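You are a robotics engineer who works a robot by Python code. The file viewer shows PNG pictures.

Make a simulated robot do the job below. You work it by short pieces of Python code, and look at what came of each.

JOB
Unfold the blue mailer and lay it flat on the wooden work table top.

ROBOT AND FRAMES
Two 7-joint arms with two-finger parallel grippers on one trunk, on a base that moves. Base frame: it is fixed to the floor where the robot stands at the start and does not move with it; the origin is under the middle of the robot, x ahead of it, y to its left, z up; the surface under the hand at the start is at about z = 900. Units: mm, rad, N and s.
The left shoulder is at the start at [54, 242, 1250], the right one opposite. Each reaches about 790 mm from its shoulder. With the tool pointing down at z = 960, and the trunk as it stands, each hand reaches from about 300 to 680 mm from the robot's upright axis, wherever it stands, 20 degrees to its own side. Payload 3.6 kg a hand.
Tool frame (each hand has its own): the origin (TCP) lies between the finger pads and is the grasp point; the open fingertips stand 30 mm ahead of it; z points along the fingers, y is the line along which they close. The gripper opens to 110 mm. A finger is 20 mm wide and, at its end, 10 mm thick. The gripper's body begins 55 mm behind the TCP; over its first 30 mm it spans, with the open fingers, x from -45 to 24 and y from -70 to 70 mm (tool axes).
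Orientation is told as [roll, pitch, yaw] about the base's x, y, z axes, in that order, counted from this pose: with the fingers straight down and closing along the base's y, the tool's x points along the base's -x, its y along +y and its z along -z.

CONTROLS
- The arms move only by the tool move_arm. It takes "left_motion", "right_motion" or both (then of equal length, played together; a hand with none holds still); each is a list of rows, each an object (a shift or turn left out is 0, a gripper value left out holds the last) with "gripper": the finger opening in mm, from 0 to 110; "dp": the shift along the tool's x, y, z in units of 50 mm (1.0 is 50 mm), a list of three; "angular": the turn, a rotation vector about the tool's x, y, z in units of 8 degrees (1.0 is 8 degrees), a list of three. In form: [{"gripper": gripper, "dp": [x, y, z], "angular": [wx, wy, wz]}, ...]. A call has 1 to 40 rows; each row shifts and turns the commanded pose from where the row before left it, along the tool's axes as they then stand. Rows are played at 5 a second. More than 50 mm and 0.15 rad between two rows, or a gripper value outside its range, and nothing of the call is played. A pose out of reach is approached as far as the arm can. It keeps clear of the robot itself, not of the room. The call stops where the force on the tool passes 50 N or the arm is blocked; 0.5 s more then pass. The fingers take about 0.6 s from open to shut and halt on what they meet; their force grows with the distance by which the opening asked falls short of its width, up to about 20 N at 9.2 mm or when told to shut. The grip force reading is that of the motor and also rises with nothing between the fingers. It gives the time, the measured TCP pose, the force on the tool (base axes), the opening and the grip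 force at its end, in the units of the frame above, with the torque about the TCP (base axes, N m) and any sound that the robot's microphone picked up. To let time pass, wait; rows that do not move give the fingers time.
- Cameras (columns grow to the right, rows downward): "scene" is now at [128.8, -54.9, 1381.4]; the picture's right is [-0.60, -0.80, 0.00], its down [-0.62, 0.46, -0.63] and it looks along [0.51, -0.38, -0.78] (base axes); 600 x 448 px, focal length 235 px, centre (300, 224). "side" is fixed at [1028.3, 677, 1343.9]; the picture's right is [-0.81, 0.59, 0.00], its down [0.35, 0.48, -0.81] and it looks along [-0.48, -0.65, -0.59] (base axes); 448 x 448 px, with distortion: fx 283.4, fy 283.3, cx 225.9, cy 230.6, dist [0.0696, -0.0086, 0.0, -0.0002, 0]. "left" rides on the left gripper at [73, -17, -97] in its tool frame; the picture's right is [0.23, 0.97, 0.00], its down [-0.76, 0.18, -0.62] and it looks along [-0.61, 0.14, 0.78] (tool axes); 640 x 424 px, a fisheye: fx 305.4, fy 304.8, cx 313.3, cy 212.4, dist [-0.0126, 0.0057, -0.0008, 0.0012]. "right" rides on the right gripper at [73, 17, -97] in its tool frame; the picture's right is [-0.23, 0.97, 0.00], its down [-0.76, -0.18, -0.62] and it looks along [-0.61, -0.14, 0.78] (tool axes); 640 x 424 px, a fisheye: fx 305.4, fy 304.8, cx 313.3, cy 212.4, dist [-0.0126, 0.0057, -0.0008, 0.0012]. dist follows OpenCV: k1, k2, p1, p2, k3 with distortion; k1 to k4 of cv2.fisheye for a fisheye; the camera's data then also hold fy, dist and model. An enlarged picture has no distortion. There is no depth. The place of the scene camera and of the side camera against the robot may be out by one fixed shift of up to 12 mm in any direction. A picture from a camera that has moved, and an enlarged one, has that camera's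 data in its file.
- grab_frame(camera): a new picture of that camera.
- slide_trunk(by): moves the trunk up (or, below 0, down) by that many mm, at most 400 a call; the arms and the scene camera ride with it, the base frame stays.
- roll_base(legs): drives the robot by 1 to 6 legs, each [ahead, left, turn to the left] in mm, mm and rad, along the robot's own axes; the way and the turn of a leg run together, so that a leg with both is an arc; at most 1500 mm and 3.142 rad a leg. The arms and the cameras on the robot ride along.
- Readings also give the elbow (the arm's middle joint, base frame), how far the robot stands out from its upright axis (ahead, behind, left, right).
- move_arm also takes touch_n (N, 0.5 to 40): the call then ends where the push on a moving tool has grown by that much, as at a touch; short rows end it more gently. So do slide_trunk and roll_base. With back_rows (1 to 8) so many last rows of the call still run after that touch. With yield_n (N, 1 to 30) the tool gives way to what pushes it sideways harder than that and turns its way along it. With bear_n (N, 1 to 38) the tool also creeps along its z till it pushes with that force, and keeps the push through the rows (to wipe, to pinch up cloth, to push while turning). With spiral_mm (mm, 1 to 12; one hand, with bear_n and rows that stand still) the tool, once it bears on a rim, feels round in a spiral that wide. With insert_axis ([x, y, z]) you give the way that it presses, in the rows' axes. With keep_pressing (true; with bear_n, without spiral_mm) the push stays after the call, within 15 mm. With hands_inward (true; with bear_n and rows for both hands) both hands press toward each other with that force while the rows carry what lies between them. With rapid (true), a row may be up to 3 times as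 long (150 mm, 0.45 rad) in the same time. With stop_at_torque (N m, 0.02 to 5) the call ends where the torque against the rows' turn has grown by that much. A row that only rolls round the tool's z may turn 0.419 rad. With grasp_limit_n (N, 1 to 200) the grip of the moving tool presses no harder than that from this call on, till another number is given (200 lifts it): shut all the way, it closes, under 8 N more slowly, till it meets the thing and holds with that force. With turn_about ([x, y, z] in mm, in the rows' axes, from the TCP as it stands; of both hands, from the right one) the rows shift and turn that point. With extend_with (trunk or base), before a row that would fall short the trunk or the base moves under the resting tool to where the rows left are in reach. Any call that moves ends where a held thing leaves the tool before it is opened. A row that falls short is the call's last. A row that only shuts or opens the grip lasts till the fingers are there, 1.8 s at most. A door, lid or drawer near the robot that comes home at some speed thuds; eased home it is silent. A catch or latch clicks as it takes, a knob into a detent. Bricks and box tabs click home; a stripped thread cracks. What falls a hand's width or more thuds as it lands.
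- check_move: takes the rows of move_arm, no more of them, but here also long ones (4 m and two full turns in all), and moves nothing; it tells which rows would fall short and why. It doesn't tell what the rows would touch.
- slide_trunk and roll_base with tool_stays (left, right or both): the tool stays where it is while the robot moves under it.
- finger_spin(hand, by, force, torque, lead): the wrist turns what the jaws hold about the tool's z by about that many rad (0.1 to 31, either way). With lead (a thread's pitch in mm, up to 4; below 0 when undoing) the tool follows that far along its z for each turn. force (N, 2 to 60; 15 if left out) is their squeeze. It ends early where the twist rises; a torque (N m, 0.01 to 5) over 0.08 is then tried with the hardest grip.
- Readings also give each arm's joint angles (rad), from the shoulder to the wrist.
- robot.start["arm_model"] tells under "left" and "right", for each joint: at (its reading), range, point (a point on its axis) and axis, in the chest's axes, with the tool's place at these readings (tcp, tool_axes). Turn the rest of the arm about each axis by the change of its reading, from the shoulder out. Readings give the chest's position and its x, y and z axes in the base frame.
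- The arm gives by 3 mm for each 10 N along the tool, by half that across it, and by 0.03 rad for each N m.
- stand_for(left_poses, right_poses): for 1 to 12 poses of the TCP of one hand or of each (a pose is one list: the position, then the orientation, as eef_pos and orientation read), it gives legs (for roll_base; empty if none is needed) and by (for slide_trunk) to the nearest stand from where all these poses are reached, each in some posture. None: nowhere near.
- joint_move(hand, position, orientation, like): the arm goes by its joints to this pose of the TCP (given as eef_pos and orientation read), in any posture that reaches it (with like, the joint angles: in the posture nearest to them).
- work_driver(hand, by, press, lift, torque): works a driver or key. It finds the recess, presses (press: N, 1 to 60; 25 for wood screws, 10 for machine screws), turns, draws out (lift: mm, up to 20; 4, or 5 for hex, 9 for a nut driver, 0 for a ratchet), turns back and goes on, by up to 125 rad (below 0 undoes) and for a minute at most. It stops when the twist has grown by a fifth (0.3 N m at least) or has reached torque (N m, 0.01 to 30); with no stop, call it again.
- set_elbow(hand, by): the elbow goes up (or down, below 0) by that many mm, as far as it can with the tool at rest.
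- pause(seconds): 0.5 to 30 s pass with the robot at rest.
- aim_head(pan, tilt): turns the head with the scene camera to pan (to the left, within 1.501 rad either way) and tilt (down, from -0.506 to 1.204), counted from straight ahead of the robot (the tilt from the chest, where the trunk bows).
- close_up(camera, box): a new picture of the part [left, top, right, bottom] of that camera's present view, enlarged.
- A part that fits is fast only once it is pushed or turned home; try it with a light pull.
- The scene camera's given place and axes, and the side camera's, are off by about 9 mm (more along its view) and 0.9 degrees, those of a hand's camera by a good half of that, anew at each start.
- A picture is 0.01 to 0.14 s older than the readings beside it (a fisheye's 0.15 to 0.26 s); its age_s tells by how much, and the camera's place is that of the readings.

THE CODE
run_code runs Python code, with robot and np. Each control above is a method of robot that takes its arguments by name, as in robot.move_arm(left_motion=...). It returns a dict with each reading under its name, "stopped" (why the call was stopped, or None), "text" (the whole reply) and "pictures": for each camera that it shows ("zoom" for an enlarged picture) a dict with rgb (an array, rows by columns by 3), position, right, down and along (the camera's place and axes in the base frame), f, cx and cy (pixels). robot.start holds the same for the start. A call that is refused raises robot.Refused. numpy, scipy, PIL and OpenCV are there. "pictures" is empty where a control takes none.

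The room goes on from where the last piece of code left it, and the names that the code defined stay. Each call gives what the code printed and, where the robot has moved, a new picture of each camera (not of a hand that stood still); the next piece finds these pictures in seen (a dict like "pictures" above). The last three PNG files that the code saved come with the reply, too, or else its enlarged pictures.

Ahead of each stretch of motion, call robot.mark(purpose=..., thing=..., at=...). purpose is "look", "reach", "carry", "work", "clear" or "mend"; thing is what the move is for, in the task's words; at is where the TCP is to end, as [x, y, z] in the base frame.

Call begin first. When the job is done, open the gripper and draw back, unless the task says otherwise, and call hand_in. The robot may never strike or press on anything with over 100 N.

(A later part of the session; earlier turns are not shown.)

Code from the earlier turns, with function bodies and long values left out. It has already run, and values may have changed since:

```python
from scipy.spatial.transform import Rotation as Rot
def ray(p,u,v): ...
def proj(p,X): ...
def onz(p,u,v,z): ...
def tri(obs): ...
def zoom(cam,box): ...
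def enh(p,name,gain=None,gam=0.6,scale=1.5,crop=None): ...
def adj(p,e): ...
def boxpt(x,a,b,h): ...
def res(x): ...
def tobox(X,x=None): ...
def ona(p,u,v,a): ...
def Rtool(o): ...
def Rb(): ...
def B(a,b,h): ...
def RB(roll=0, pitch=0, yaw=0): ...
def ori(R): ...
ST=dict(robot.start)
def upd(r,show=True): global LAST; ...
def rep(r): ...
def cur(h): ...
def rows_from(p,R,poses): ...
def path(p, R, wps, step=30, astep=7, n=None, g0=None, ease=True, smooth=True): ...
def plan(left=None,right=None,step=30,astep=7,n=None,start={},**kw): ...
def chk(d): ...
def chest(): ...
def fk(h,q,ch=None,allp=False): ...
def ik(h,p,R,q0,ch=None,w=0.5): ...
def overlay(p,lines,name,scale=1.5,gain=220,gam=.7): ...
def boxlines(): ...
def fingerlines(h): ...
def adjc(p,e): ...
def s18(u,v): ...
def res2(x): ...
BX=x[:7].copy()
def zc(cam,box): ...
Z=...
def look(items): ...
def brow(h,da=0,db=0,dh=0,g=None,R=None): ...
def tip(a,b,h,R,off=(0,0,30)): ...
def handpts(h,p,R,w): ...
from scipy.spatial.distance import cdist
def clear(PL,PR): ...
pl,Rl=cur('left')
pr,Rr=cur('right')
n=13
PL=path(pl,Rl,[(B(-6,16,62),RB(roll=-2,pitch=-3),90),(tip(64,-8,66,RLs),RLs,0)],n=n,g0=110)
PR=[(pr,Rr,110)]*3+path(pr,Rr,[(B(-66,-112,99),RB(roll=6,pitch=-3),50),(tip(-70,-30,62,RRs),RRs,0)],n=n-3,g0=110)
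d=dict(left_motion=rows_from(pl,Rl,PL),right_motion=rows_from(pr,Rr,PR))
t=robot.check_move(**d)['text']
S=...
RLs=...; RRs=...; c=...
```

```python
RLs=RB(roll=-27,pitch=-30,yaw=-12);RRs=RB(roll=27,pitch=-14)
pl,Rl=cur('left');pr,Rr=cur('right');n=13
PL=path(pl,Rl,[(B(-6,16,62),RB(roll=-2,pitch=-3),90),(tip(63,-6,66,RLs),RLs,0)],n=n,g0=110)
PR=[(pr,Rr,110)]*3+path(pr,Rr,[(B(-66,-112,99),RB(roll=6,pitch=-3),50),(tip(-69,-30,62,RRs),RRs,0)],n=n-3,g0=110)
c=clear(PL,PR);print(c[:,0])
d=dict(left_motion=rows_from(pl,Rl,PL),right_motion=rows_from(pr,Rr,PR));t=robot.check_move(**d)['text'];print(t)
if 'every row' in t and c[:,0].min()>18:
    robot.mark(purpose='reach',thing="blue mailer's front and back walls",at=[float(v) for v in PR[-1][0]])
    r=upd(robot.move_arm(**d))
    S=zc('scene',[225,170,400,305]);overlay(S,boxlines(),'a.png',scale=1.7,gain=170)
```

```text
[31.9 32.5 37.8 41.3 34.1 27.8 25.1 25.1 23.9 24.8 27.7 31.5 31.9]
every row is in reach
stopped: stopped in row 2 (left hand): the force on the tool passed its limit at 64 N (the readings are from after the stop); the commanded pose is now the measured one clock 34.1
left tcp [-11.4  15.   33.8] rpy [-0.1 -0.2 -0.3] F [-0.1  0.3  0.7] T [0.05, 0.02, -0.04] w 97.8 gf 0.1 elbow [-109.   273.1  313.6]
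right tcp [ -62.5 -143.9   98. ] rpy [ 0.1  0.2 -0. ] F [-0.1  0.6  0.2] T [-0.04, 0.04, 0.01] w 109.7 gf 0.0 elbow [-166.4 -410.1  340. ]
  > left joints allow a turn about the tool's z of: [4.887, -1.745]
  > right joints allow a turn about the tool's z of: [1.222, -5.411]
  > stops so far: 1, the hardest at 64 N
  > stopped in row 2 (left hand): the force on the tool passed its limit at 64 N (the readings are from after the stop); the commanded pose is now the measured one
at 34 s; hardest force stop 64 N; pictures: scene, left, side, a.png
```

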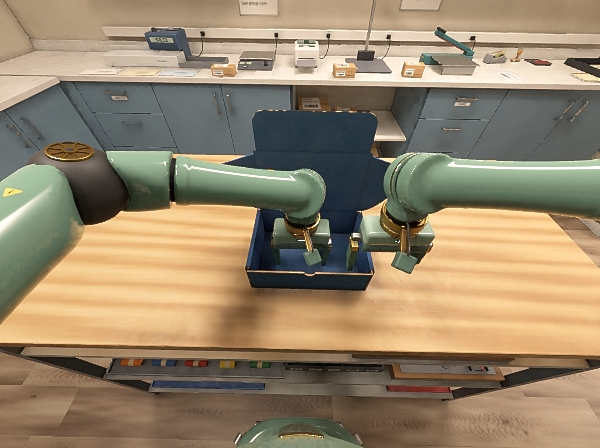

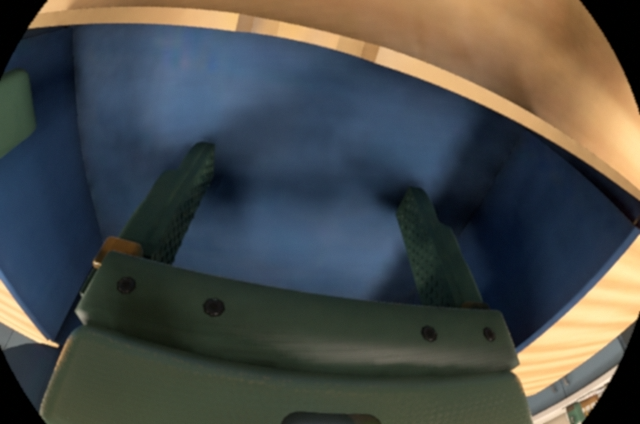

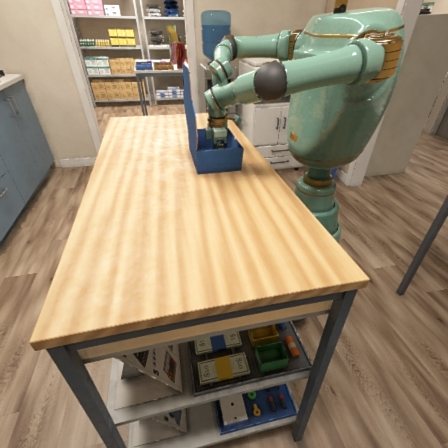

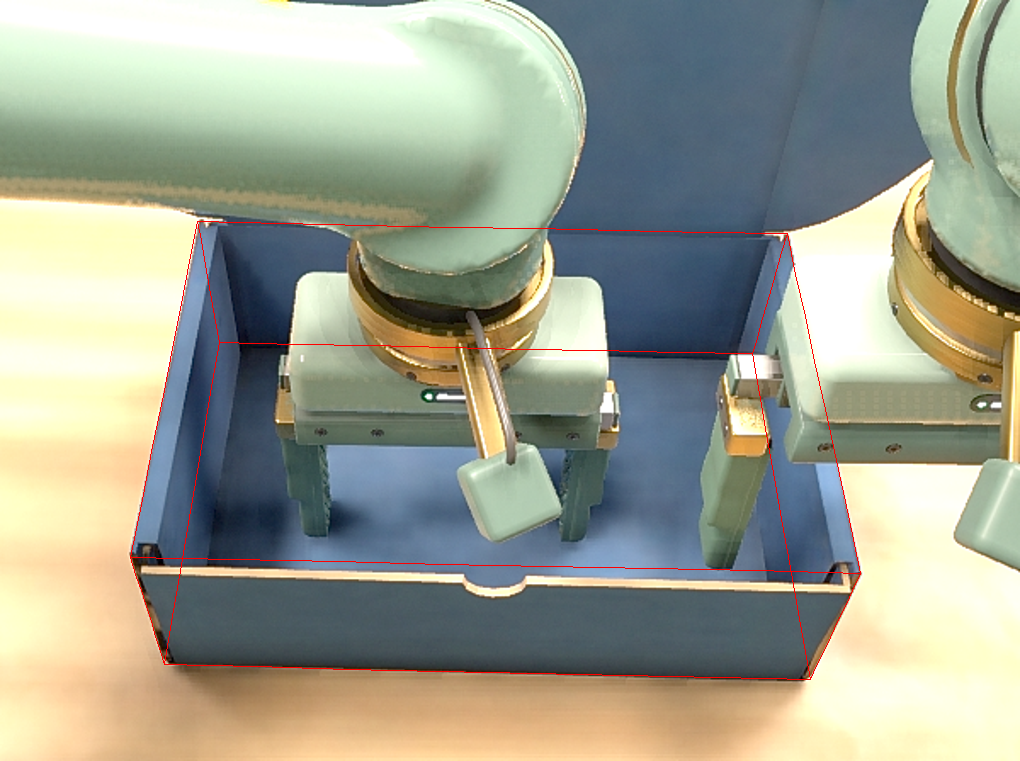

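```python
pl,Rl=cur('left');pr,Rr=cur('right');n=13
PL=[(pl+[0,0,8],Rl,98)]+path(pl+[0,0,8],Rl,[(B(-6,16,64),RB(roll=-2,pitch=-3),85),(tip(63,-6,66,RLs),RLs,0)],n=n-1,g0=98)
PR=[(pr,Rr,110)]*3+path(pr,Rr,[(B(-64,-112,99),RB(roll=6,pitch=-3),50),(tip(-69,-30,62,RRs),RRs,0)],n=n-3,g0=110)
c=clear(PL,PR);print(c[:,0])
d=dict(left_motion=rows_from(pl,Rl,PL),right_motion=rows_from(pr,Rr,PR));t=robot.check_move(**d)['text'];print(t)
if 'every row' in t and c[:,0].min()>18:
    robot.mark(purpose='reach',thing="blue mailer's front and back walls",at=[float(v) for v in PR[-1][0]])
    r=upd(robot.move_arm(**d))
    S=zc('scene',[225,170,400,305]);overlay(S,boxlines(),'a.png',scale=1.7,gain=170)
```

```text
[31.3 30.6 34.3 37.7 30.8 24.4 21.7 22.  21.8 23.  26.6 31.1 31.9]
every row is in reach
stopped: None clock 37.8
left tcp [47.9  6.4 88.1] rpy [-26.6 -30.1 -11.6] F [ 1.4 -0.8 -0.3] T [-0.01, 0.04, 0.03] w 0.0 gf 15.8 elbow [-126.3  353.8  293.3]
right tcp [-75.4 -46.2  94. ] rpy [ 26.6 -14.1   0.1] F [ 1.9 -5.6 17.8] T [-0.41, 0.13, 0.03] w 16.8 gf 19.8 elbow [-175.8 -411.9  276.5]
  > left joints allow a turn about the tool's z of: [5.76, -1.92]
  > right joints allow a turn about the tool's z of: [1.047, -5.585]
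  > stops so far: 1, the hardest at 64 N
at 38 s; pictures: scene, right, left, side, a.png
```

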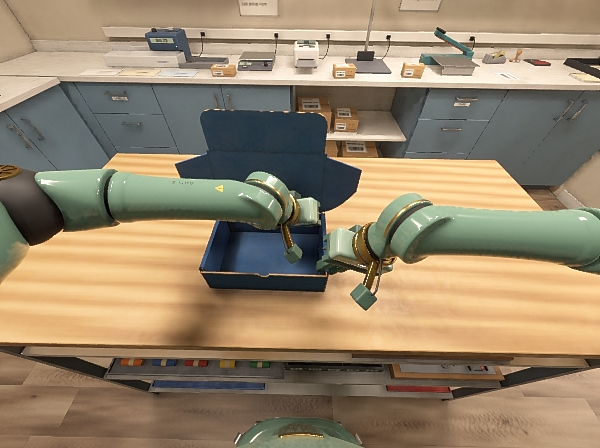

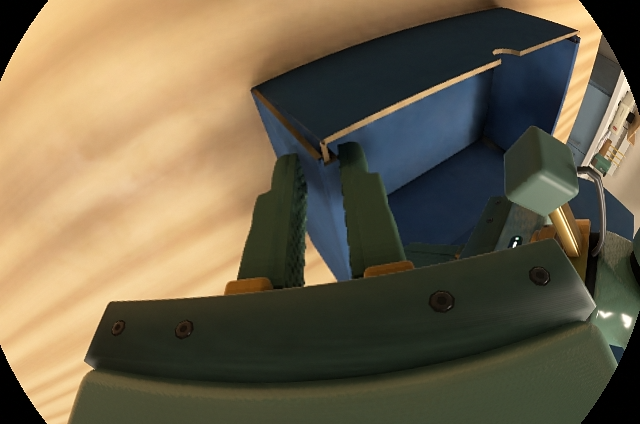

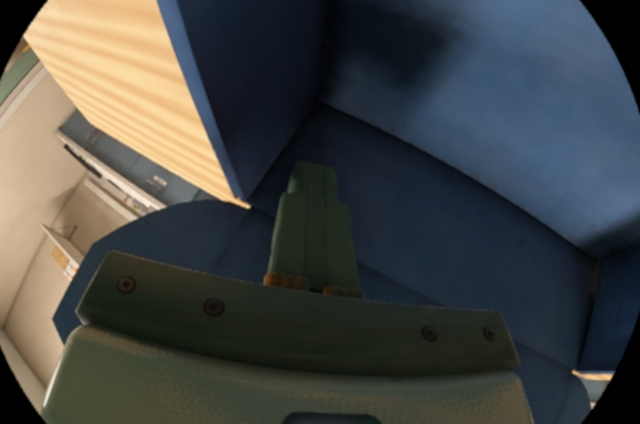

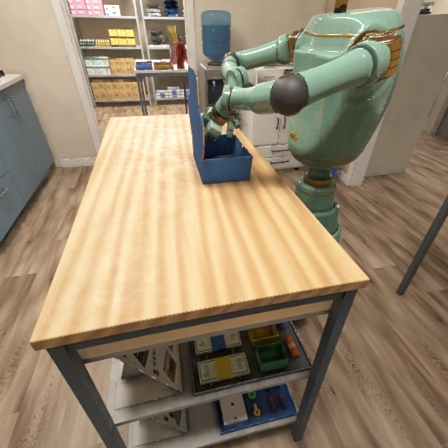

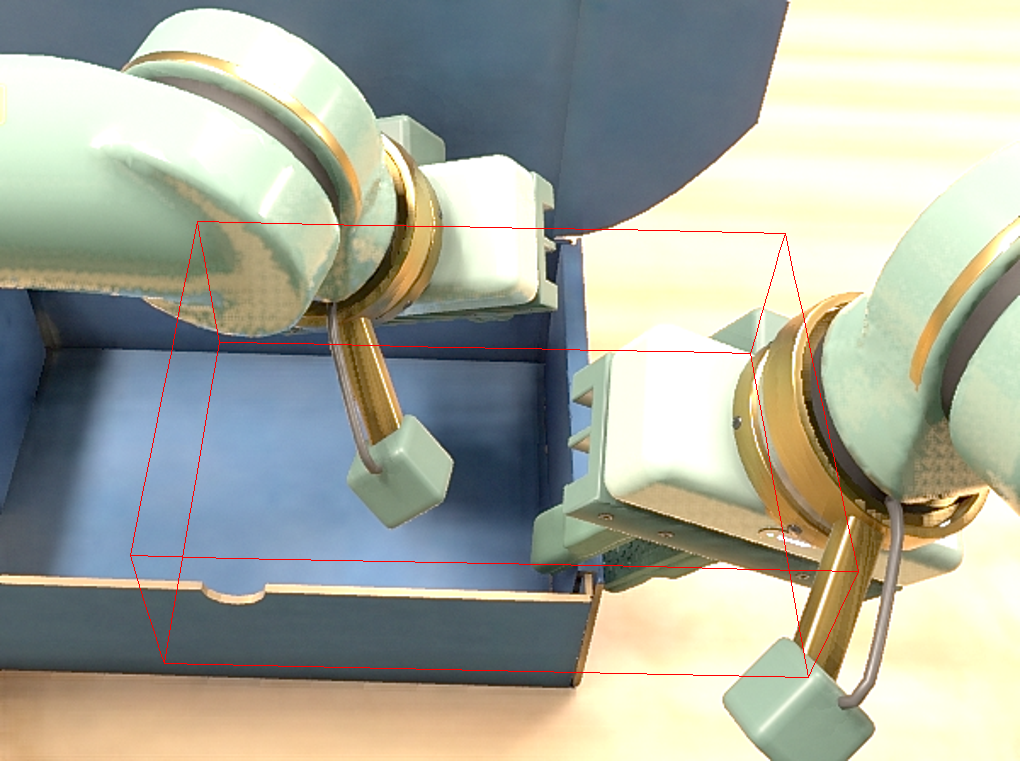

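```python
S=zc('scene',[185,190,350,305]);enh(S,'a.png',gain=170,gam=.7,scale=1.7)
D=zc('side',[185,115,265,195]);enh(D,'b.png',gain=170,gam=.7,scale=2)
Rr_=zc('right',[235,0,600,230]);enh(Rr_,'c.png',gain=170,gam=.7,scale=1.6)
```

```text
at 38 s; pictures: a.png, b.png, c.png
```

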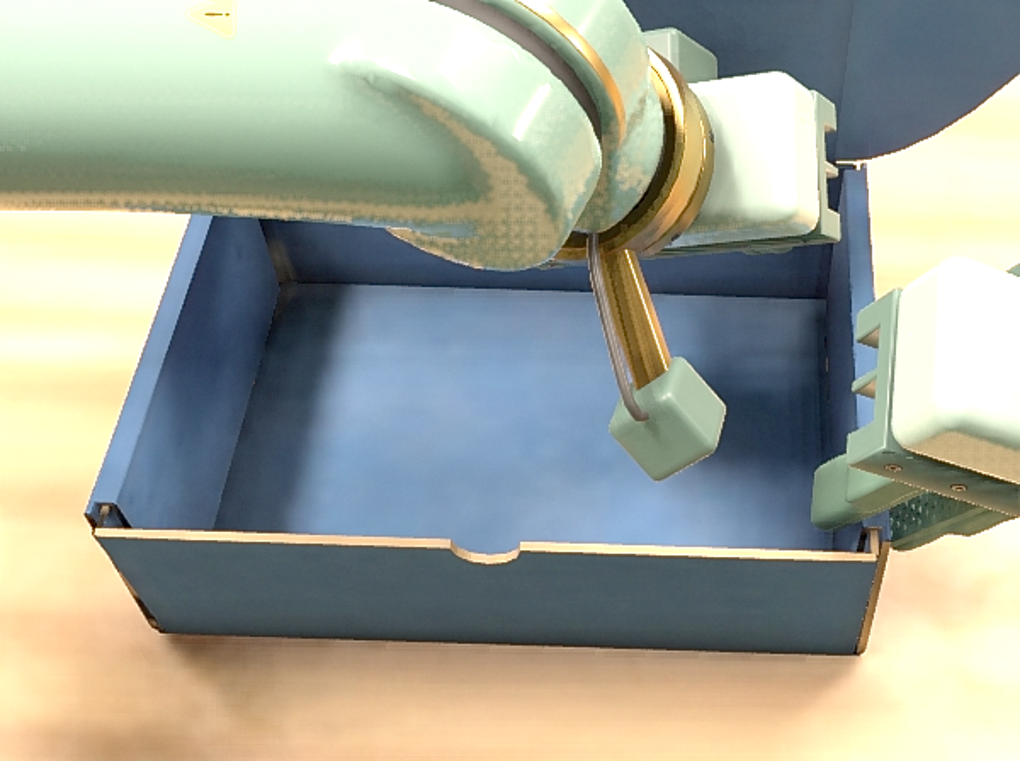

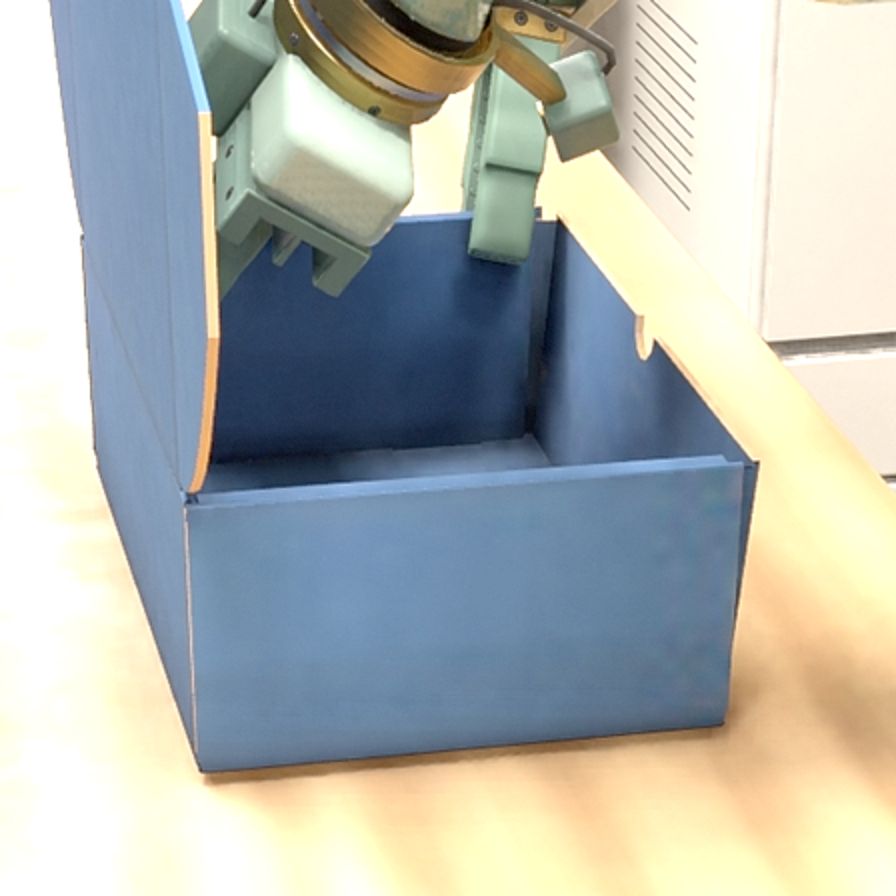

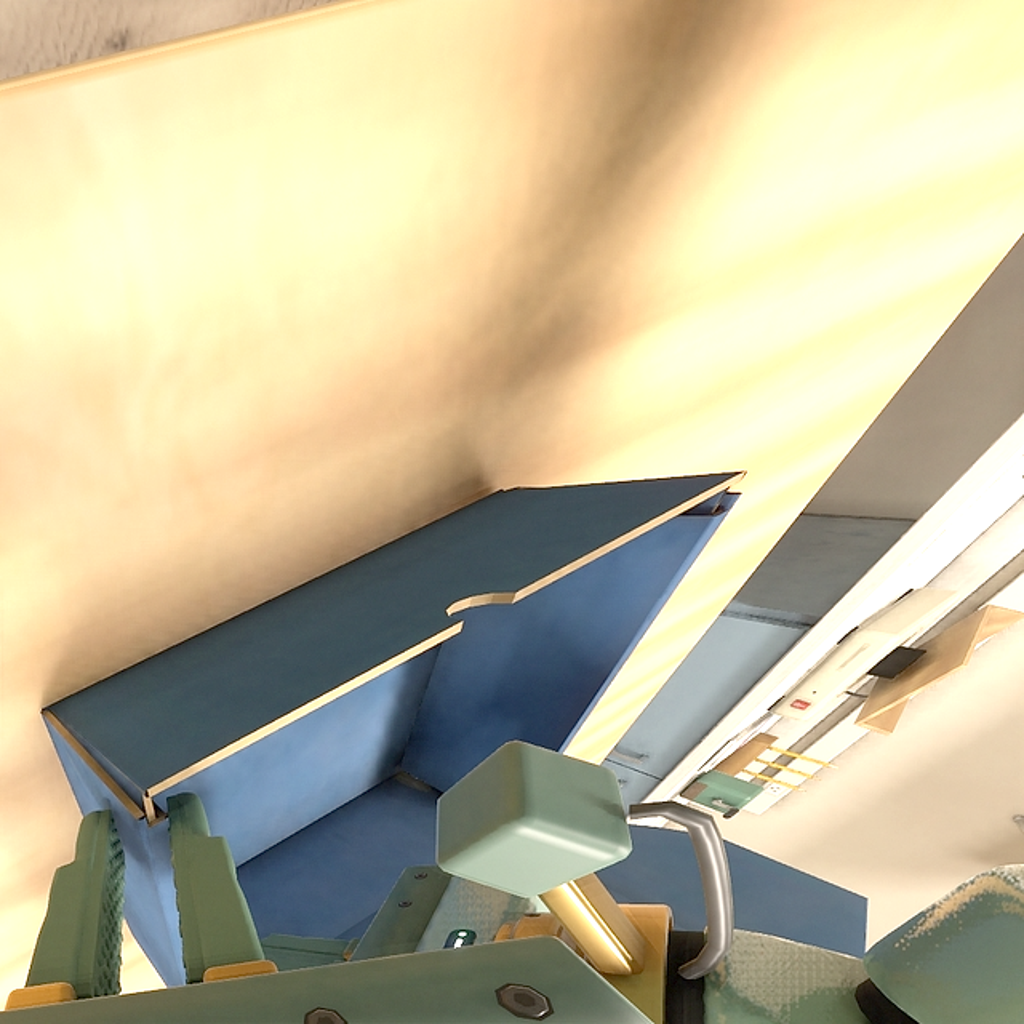

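```python
def sc_(uv,s): return uv[0]/s-.5,uv[1]/s-.5
FLb=onz(S,*sc_((160,633),1.7),900);FRb=onz(S,*sc_((862,655),1.7),900)
BRt=onz(S,*sc_((865,165),1.7),981);FLt=onz(S,*sc_((85,515),1.7),981);FRt=onz(S,*sc_((891,541),1.7),981)
for n_,X in dict(FLb=FLb,FRb=FRb,BRt=BRt,FLt=FLt,FRt=FRt).items(): print(n_,tobox(X))
print('FLb side',tobox(onz(D,*sc_((724,724),2),900)),'BLb side',tobox(onz(D,*sc_((200,773),2),900)))
print('FLb tri',tobox(tri([(S,*sc_((160,633),1.7)),(D,*sc_((724,724),2)),(Rr_,*sc_((503,488),1.6))])[0]))
```

```text
FLb [-86.9 216.5   0. ]
FRb [-89.5 -35.9   0. ]
BRt [ 76.5 -38.3  81. ]
FLt [-86.9 218.1  81. ]
FRt [-90.  -38.1  81. ]
FLb side [-85.1 216.5   0. ] BLb side [ 79.8 213.8   0. ]
FLb tri [-85.3 216.8   0.2]
at 38 s; pictures: none, as the robot has not moved
```

```python
cmdL=PL[-1][:2];cmdR=PR[-1][:2]
BX[:2]=B(-4.7,89.5,0)[:2];BX[2]+=np.radians(-0.6)
def tob(P): 
    return (np.atleast_2d(P)-[BX[0],BX[1],BX[6]])@Rb()
def densehand(h,p,R,w):
    pts=[]
    for s in(-1,1):
        for z in np.arange(30,-56,-4.):
            th=10 if z>2 else 15
            for x in(-10,0,10):
                for y in(w/2,w/2+th/2,w/2+th): pts.append((x,s*y,z))
    for z in(-55,-70,-85,-100):
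        for x in(-24,0,24):
            for y in np.linspace(-62,62,25): pts.append((x,y,z))
        for y in np.linspace(-20,20,9): pts.append((-45,y,z))
    return np.vstack([p+np.array(pts,float)@R.T,handpts(h,p,R,w)[56:]])
def slab(c,half,R=np.eye(3)): return (np.array(c,float),np.array(half,float),R)
def sdist(P,s):
    q=np.abs((P-s[0])@s[2])-s[1];return np.linalg.norm(np.maximum(q,0),axis=1)+np.minimum(q.max(1),0)
Rf=Rot.from_euler('y',-6,degrees=True).as_matrix()
SL=dict(rw=slab((0,-122,40.5),(83,5.5,40.5)),lw=slab((0,122,40.5),(83,5.5,40.5)),front=slab(np.array([-81.7,0,0])+Rf@[0,0,40.5],(1.4,124,40.5),Rf),back=slab((81.7,0,40.5),(1.4,124,40.5)),lid=slab((81.7,0,203),(1.4,190,122)),floor=slab((0,0,-48),(2000,2000,50)))
def boxclear(h,P,w0=None):
    out=[]
    for p,R,g in P:
        X=tob(densehand(h,p,R,ST[h+'_width'] if g is None else g));d={k:sdist(X,s).min() for k,s in SL.items()};k=min(d,key=d.get);out.append('%s %.0f'%(k,d[k]))
    print(h,' | '.join(out))
RLs=RB(roll=-27,pitch=-30,yaw=-12);RRs=RB(roll=27,pitch=-14)
pr,Rr=cmdR;pl,Rl=cmdL
up=-Rr[:,2]
PR=[(pr+up*5,Rr,22),(pr+up*16,Rr,28),(pr+up*32+[0,0,5],Rr,28)]
PR+=path(PR[-1][0],Rr,[(tip(-60,-85,112,RRs),RRs,12),(tip(-62,-35,98,RRs),RRs,0),(tip(-69,-22,62,RRs),RRs,0)],n=9,g0=28)
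PL=[(pl,Rl,0)]*2+path(pl,Rl,[(tip(60,-50,66,RLs),RLs,0),(tip(66,4,66,RLs),RLs,0)],n=8,g0=0)
PL+=[PL[-1]]*2
boxclear('left',PL);boxclear('right',PR);c=clear(PL,PR);print(c[:,0])
d=dict(left_motion=rows_from(pl,Rl,PL),right_motion=rows_from(pr,Rr,PR));t=robot.check_move(**d)['text'];print(t)
```

```text
left back 1 | back 1 | back 3 | back 6 | back 9 | back 10 | back 10 | back 8 | back 6 | back 4 | back 4 | back 4
right rw -1 | rw 2 | rw 18 | rw 15 | rw 14 | rw 21 | front 29 | front 27 | front 21 | front 13 | front 6 | front 2
[33.8 30.9 38.6 45.  48.6 42.9 42.  42.9 43.  38.3 35.1 34.5]
every row is in reach
at 38 s; pictures: scene, side
```

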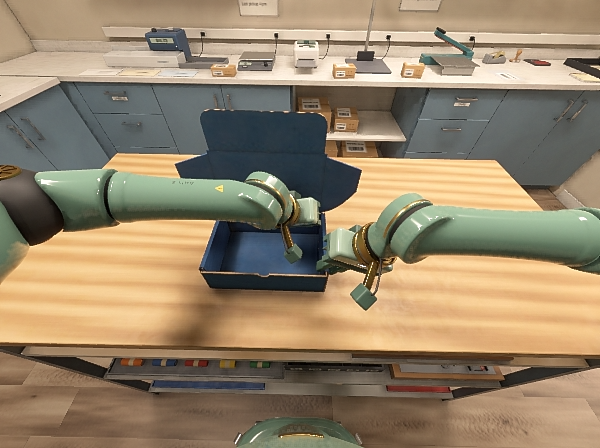

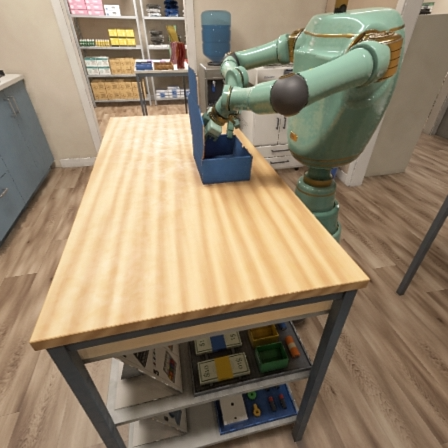

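```python
PR2=[(pr,Rr,28)]+[(p,R,max(g,28) if i<3 else g) for i,(p,R,g) in enumerate(PR)];PL2=[(pl,Rl,0)]+PL
d=dict(left_motion=rows_from(pl,Rl,PL2),right_motion=rows_from(pr,Rr,PR2))
robot.mark(purpose='mend',thing="blue mailer's front and back walls",at=[float(v) for v in PR2[-1][0]])
r=upd(robot.move_arm(**d))
for h in('left','right'): p,R=cur(h);print(h,'tip',tobox(p+30*R[:,2]))
S=zc('scene',[185,170,360,305]);overlay(S,boxlines(),'a.png',scale=1.7,gain=170)
```

```text
stopped: None clock 42.4
left tcp [50.3 16.1 86.5] rpy [-26.8 -30.4 -12. ] F [ 0.8 -0.1 -0.2] T [-0.01, 0.02, -0.01] w 0.0 gf 15.9 elbow [-164.9  343.5  305.3]
right tcp [-78.2 -36.9  87.3] rpy [ 27.1 -14.4   0. ] F [ 0.4  0.3 -0.6] T [-0.03, -0.02, -0.02] w 0.2 gf 15.8 elbow [-121.  -410.   264.6]
  > left joints allow a turn about the tool's z of: [5.411, -1.571]
  > right joints allow a turn about the tool's z of: [0.873, -6.283]
  > stops so far: 1, the hardest at 64 N
left tip [65.5  4.5 63.4]
right tip [-70.8 -23.6  61.4]
at 42 s; pictures: scene, right, left, side, a.png
```

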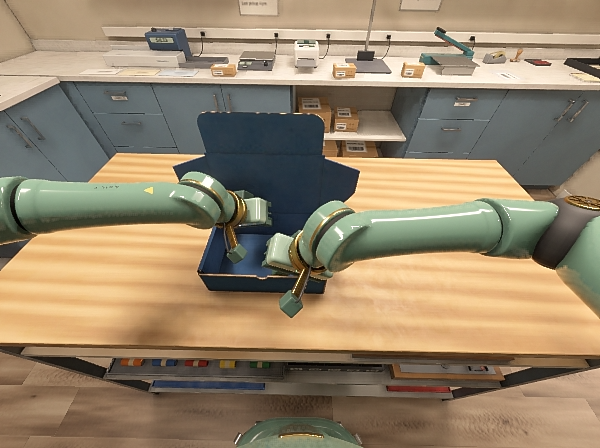

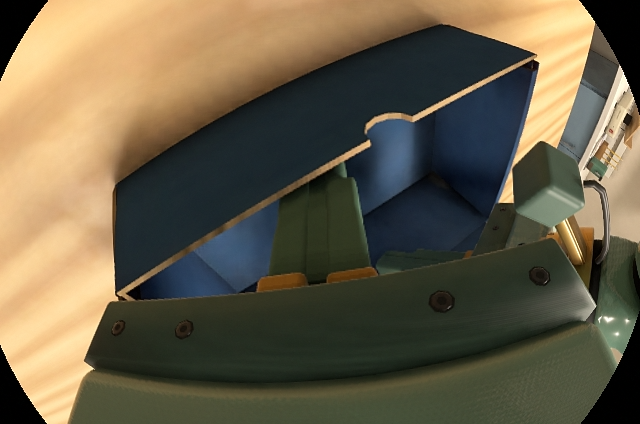

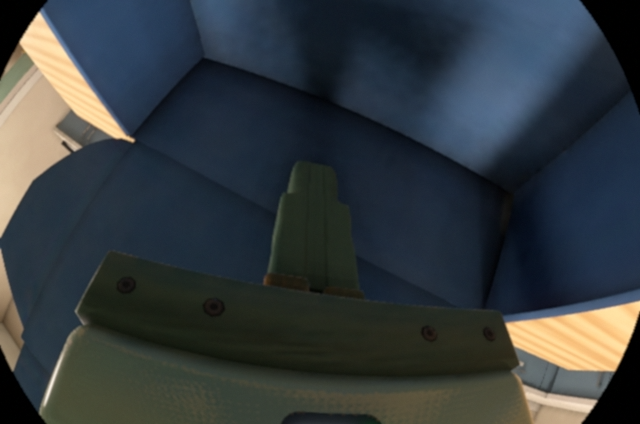

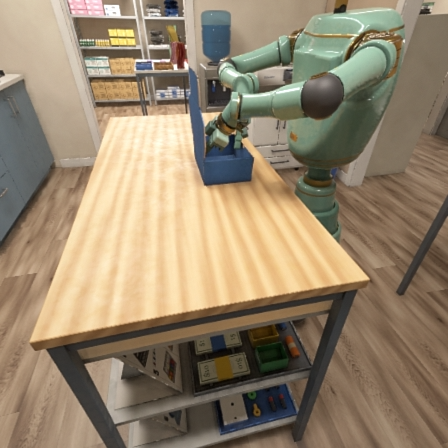

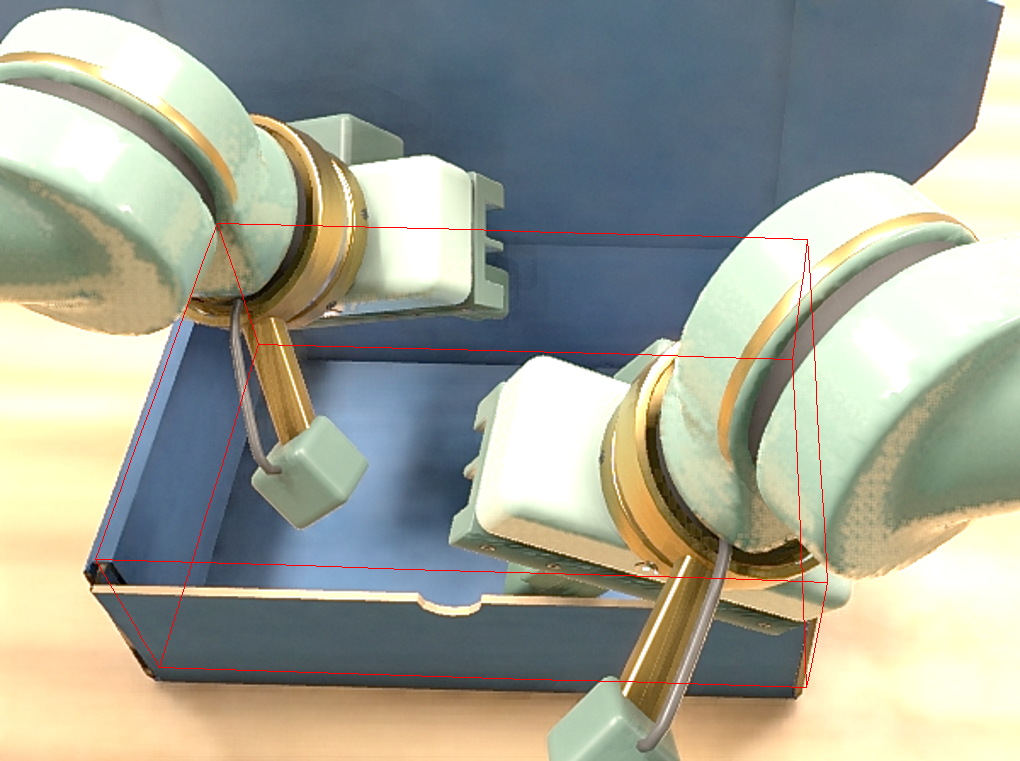

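```python
robot.mark(purpose='work',thing="blue mailer's front and back walls (spread them to pry the tabs out)",at=[float(v) for v in B(-90,-37,87)])
r=upd(robot.move_arm(left_motion=[brow('left',da=1.6,dh=0.2)]*14,right_motion=[brow('right',da=-1.2)]*14,touch_n=20))
def chkpics():
    global P_
    p0=zc('scene',[190,245,225,295]);enh(p0,'a.png',gain=170,gam=.7,scale=1.5)
    p1=zc('side',[185,115,265,195]);enh(p1,'b.png',gain=170,gam=.7,scale=2)
    p2=zc('left',[20,0,240,160]);enh(p2,'c.png',gain=150,gam=.7,scale=1.5);P_=(p0,p1,p2)
chkpics()
```

```text
stopped: stopped in row 12 (left hand): the force on the tool changed by as much as was asked; the commanded pose now lies on the row's line, as far along as the tool got clock 45.3
left tcp [58.9 12.  88. ] rpy [-27.8 -28.5 -12.8] F [-2.1 -1.1  0.4] T [-0.02, 0.1, 0.0] w 0.0 gf 15.1 elbow [-165.   341.6  306.7]
right tcp [-84.5 -36.5  89.2] rpy [ 27.  -14.5   0.2] F [1.7 0.3 0.8] T [-0.01, 0.02, -0.01] w 0.2 gf 15.1 elbow [-121.  -410.   264.6]
  > left joints allow a turn about the tool's z of: [5.411, -1.571]
  > right joints allow a turn about the tool's z of: [0.873, -6.283]
  > stops so far: 1, the hardest at 64 N
  > stopped in row 12 (left hand): the force on the tool changed by as much as was asked; the commanded pose now lies on the row's line, as far along as the tool got
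at 45 s; pictures: scene, right, left, side, a.png, b.png, c.png
```

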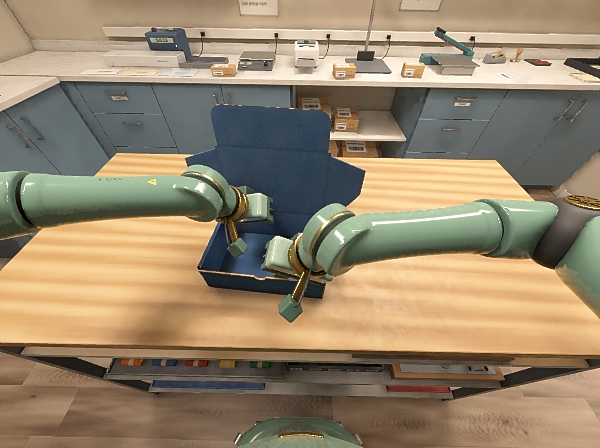

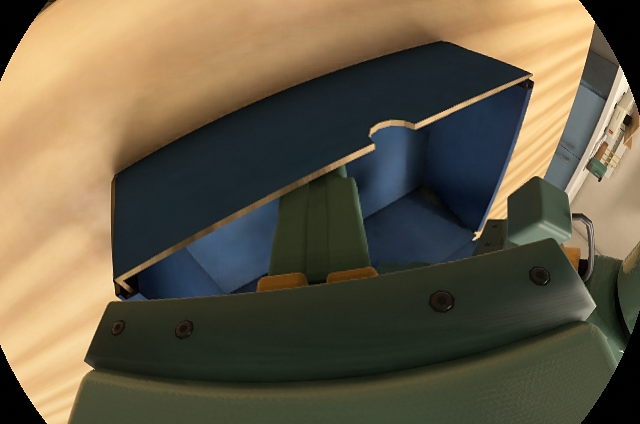

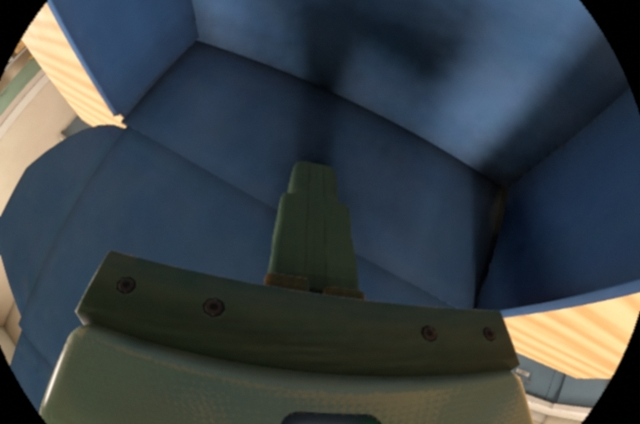

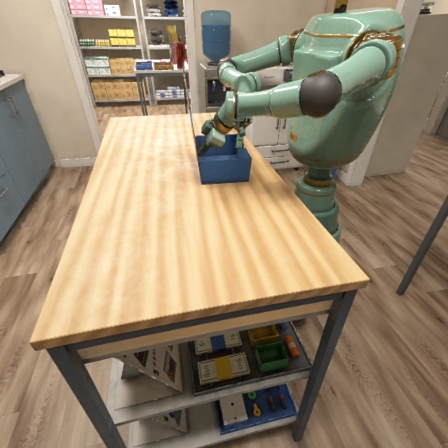

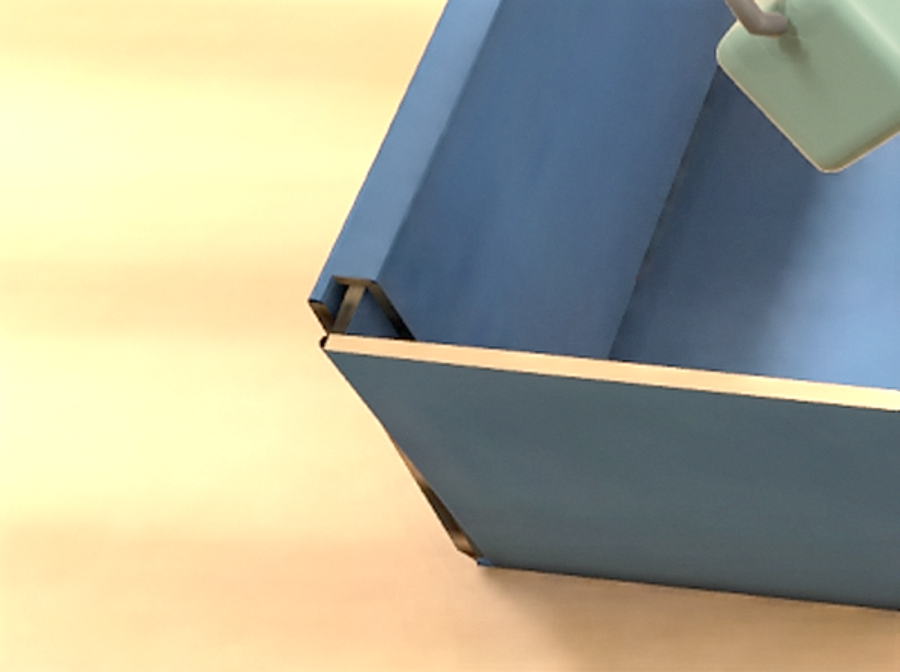

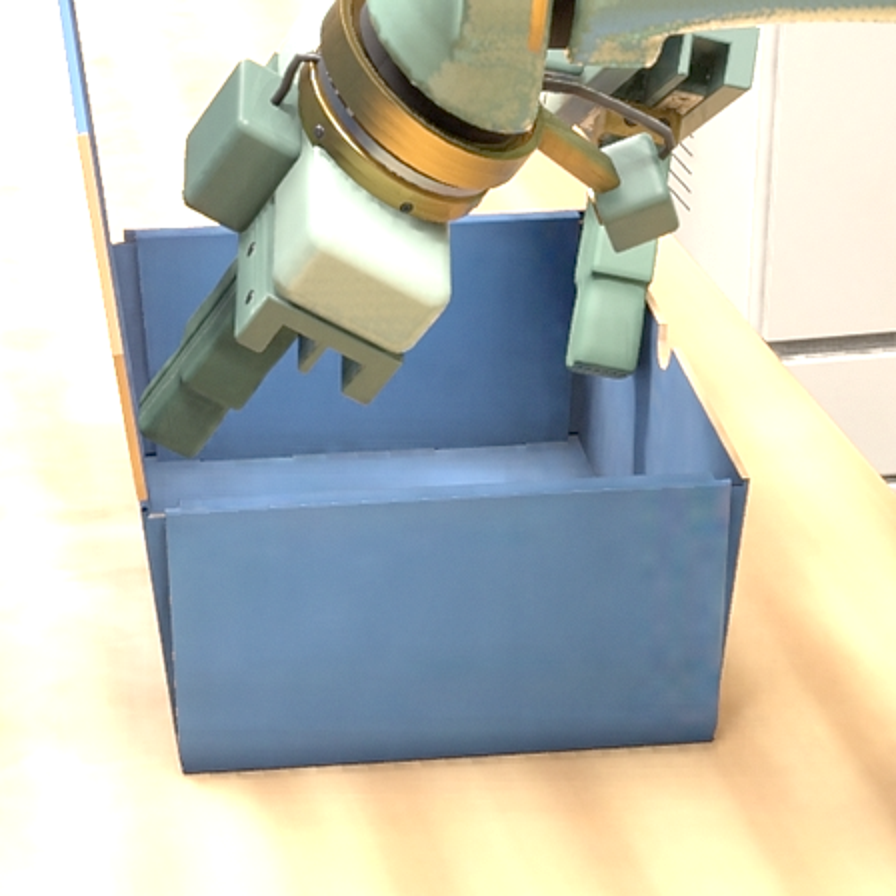

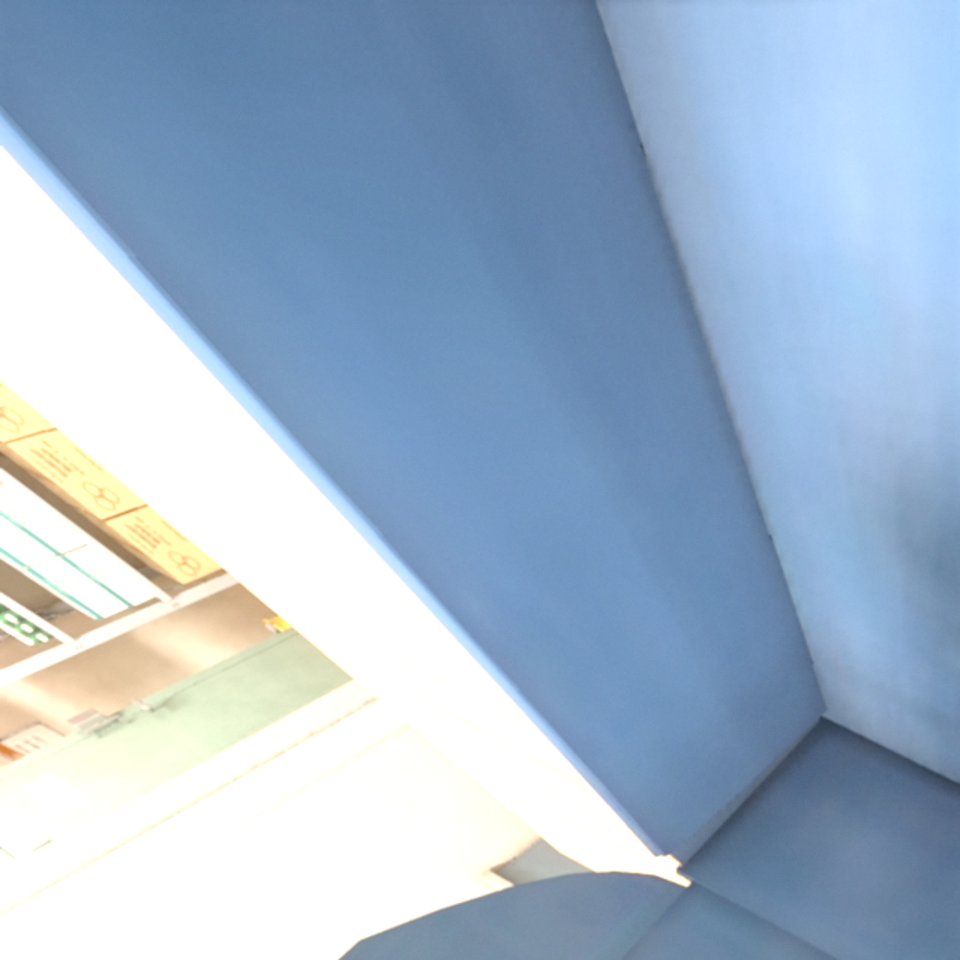

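```python
r=upd(robot.move_arm(left_motion=[brow('left',da=1.5)]*4+[Z]*3,right_motion=[brow('right',da=-1.5)]*4+[Z]*3))
chkpics()
```

```text
stopped: None clock 47.1
left tcp [61.7 10.9 89.4] rpy [-27.8 -28.  -12.7] F [-10.   -0.7   0.2] T [-0.0, 0.18, -0.11] w 0.0 gf 15.6 elbow [-159.6  337.5  306.2]
right tcp [-87.5 -36.8  89. ] rpy [ 27.  -14.5   0.1] F [10.8  0.1  2.8] T [-0.01, -0.04, -0.02] w 0.2 gf 15.5 elbow [-121.  -410.   264.6]
  > left joints allow a turn about the tool's z of: [5.411, -1.571]
  > right joints allow a turn about the tool's z of: [0.873, -6.283]
  > stops so far: 1, the hardest at 64 N
at 47 s; pictures: scene, side, a.png, b.png, c.png
```

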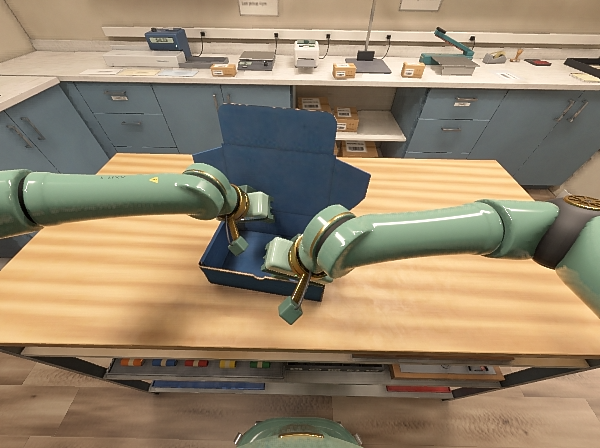

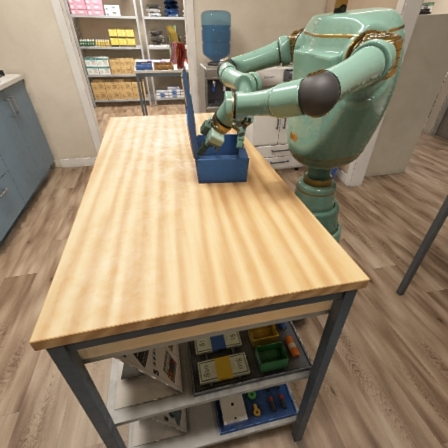

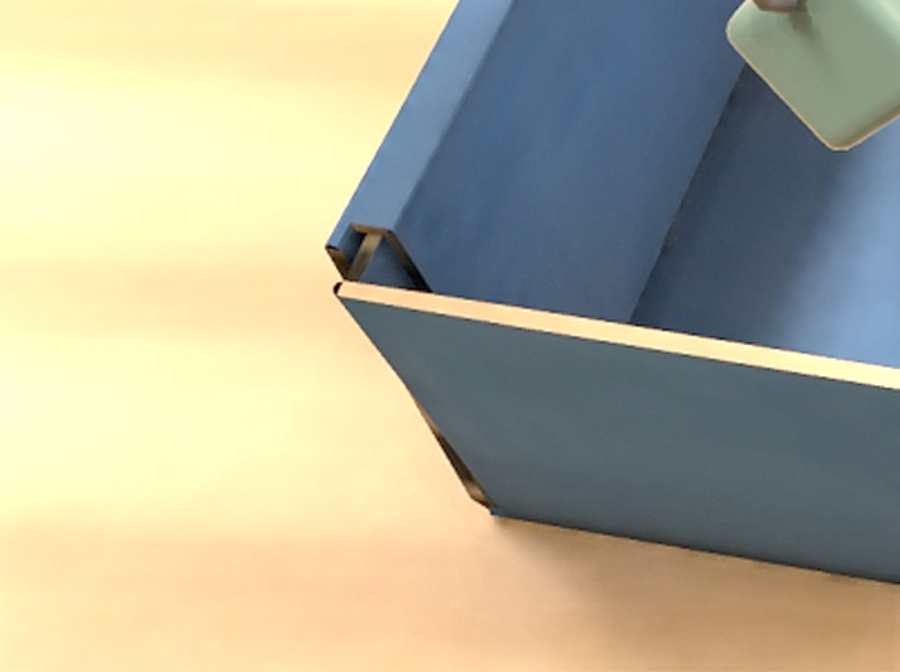

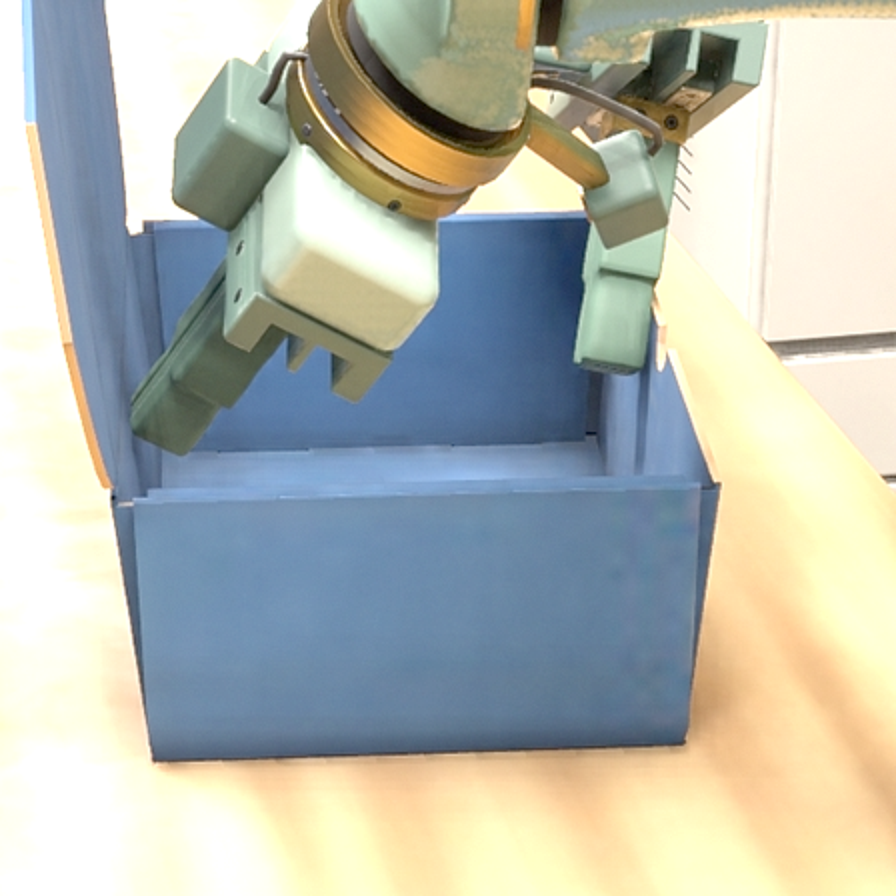

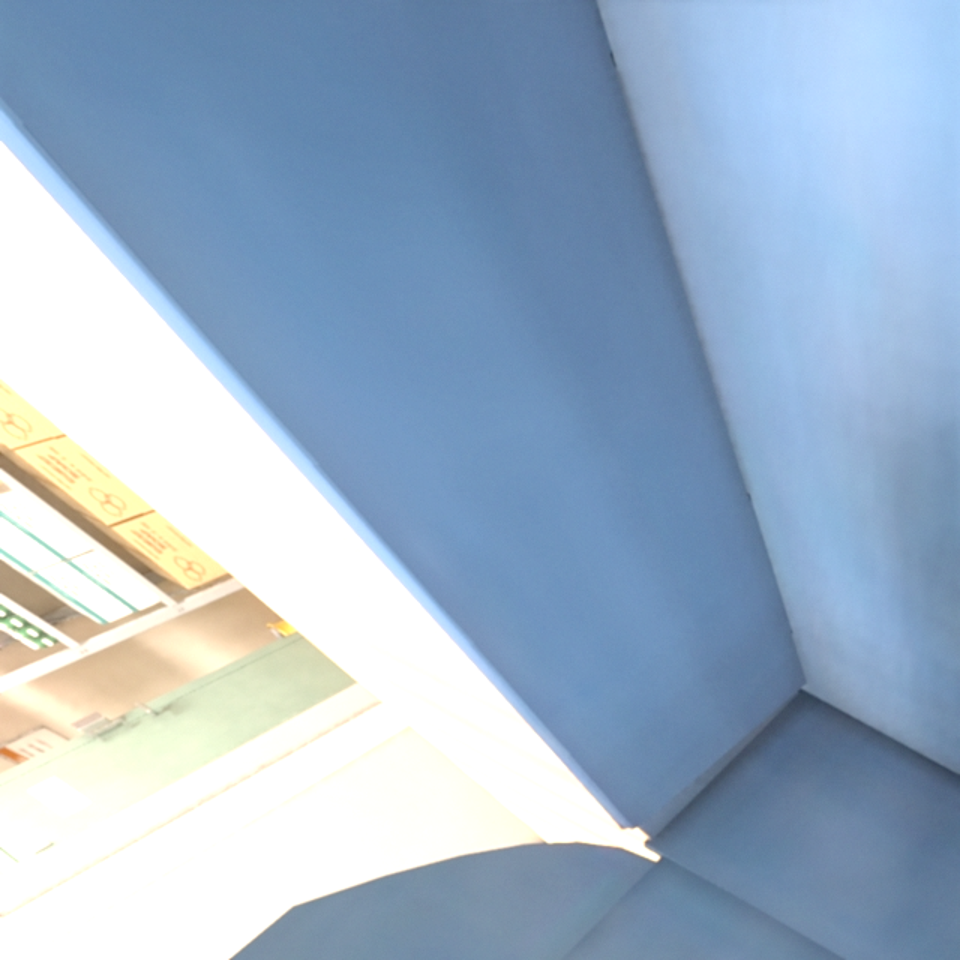

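```python
S=zc('scene',[185,200,350,315]);enh(S,'a.png',gain=170,gam=.7,scale=1.7)
D=P_[1]
FLb=onz(P_[0],*sc_((492,516),1.5),900);print(tobox(FLb),tobox(onz(D,*sc_((686,744),2),900)),tobox(onz(D,*sc_((153,762),2),900)))
```

```text
[-71.7 129.8   0. ] [-66.3 137.    0. ] [ 96. 115.   0.]
at 47 s; pictures: a.png
```

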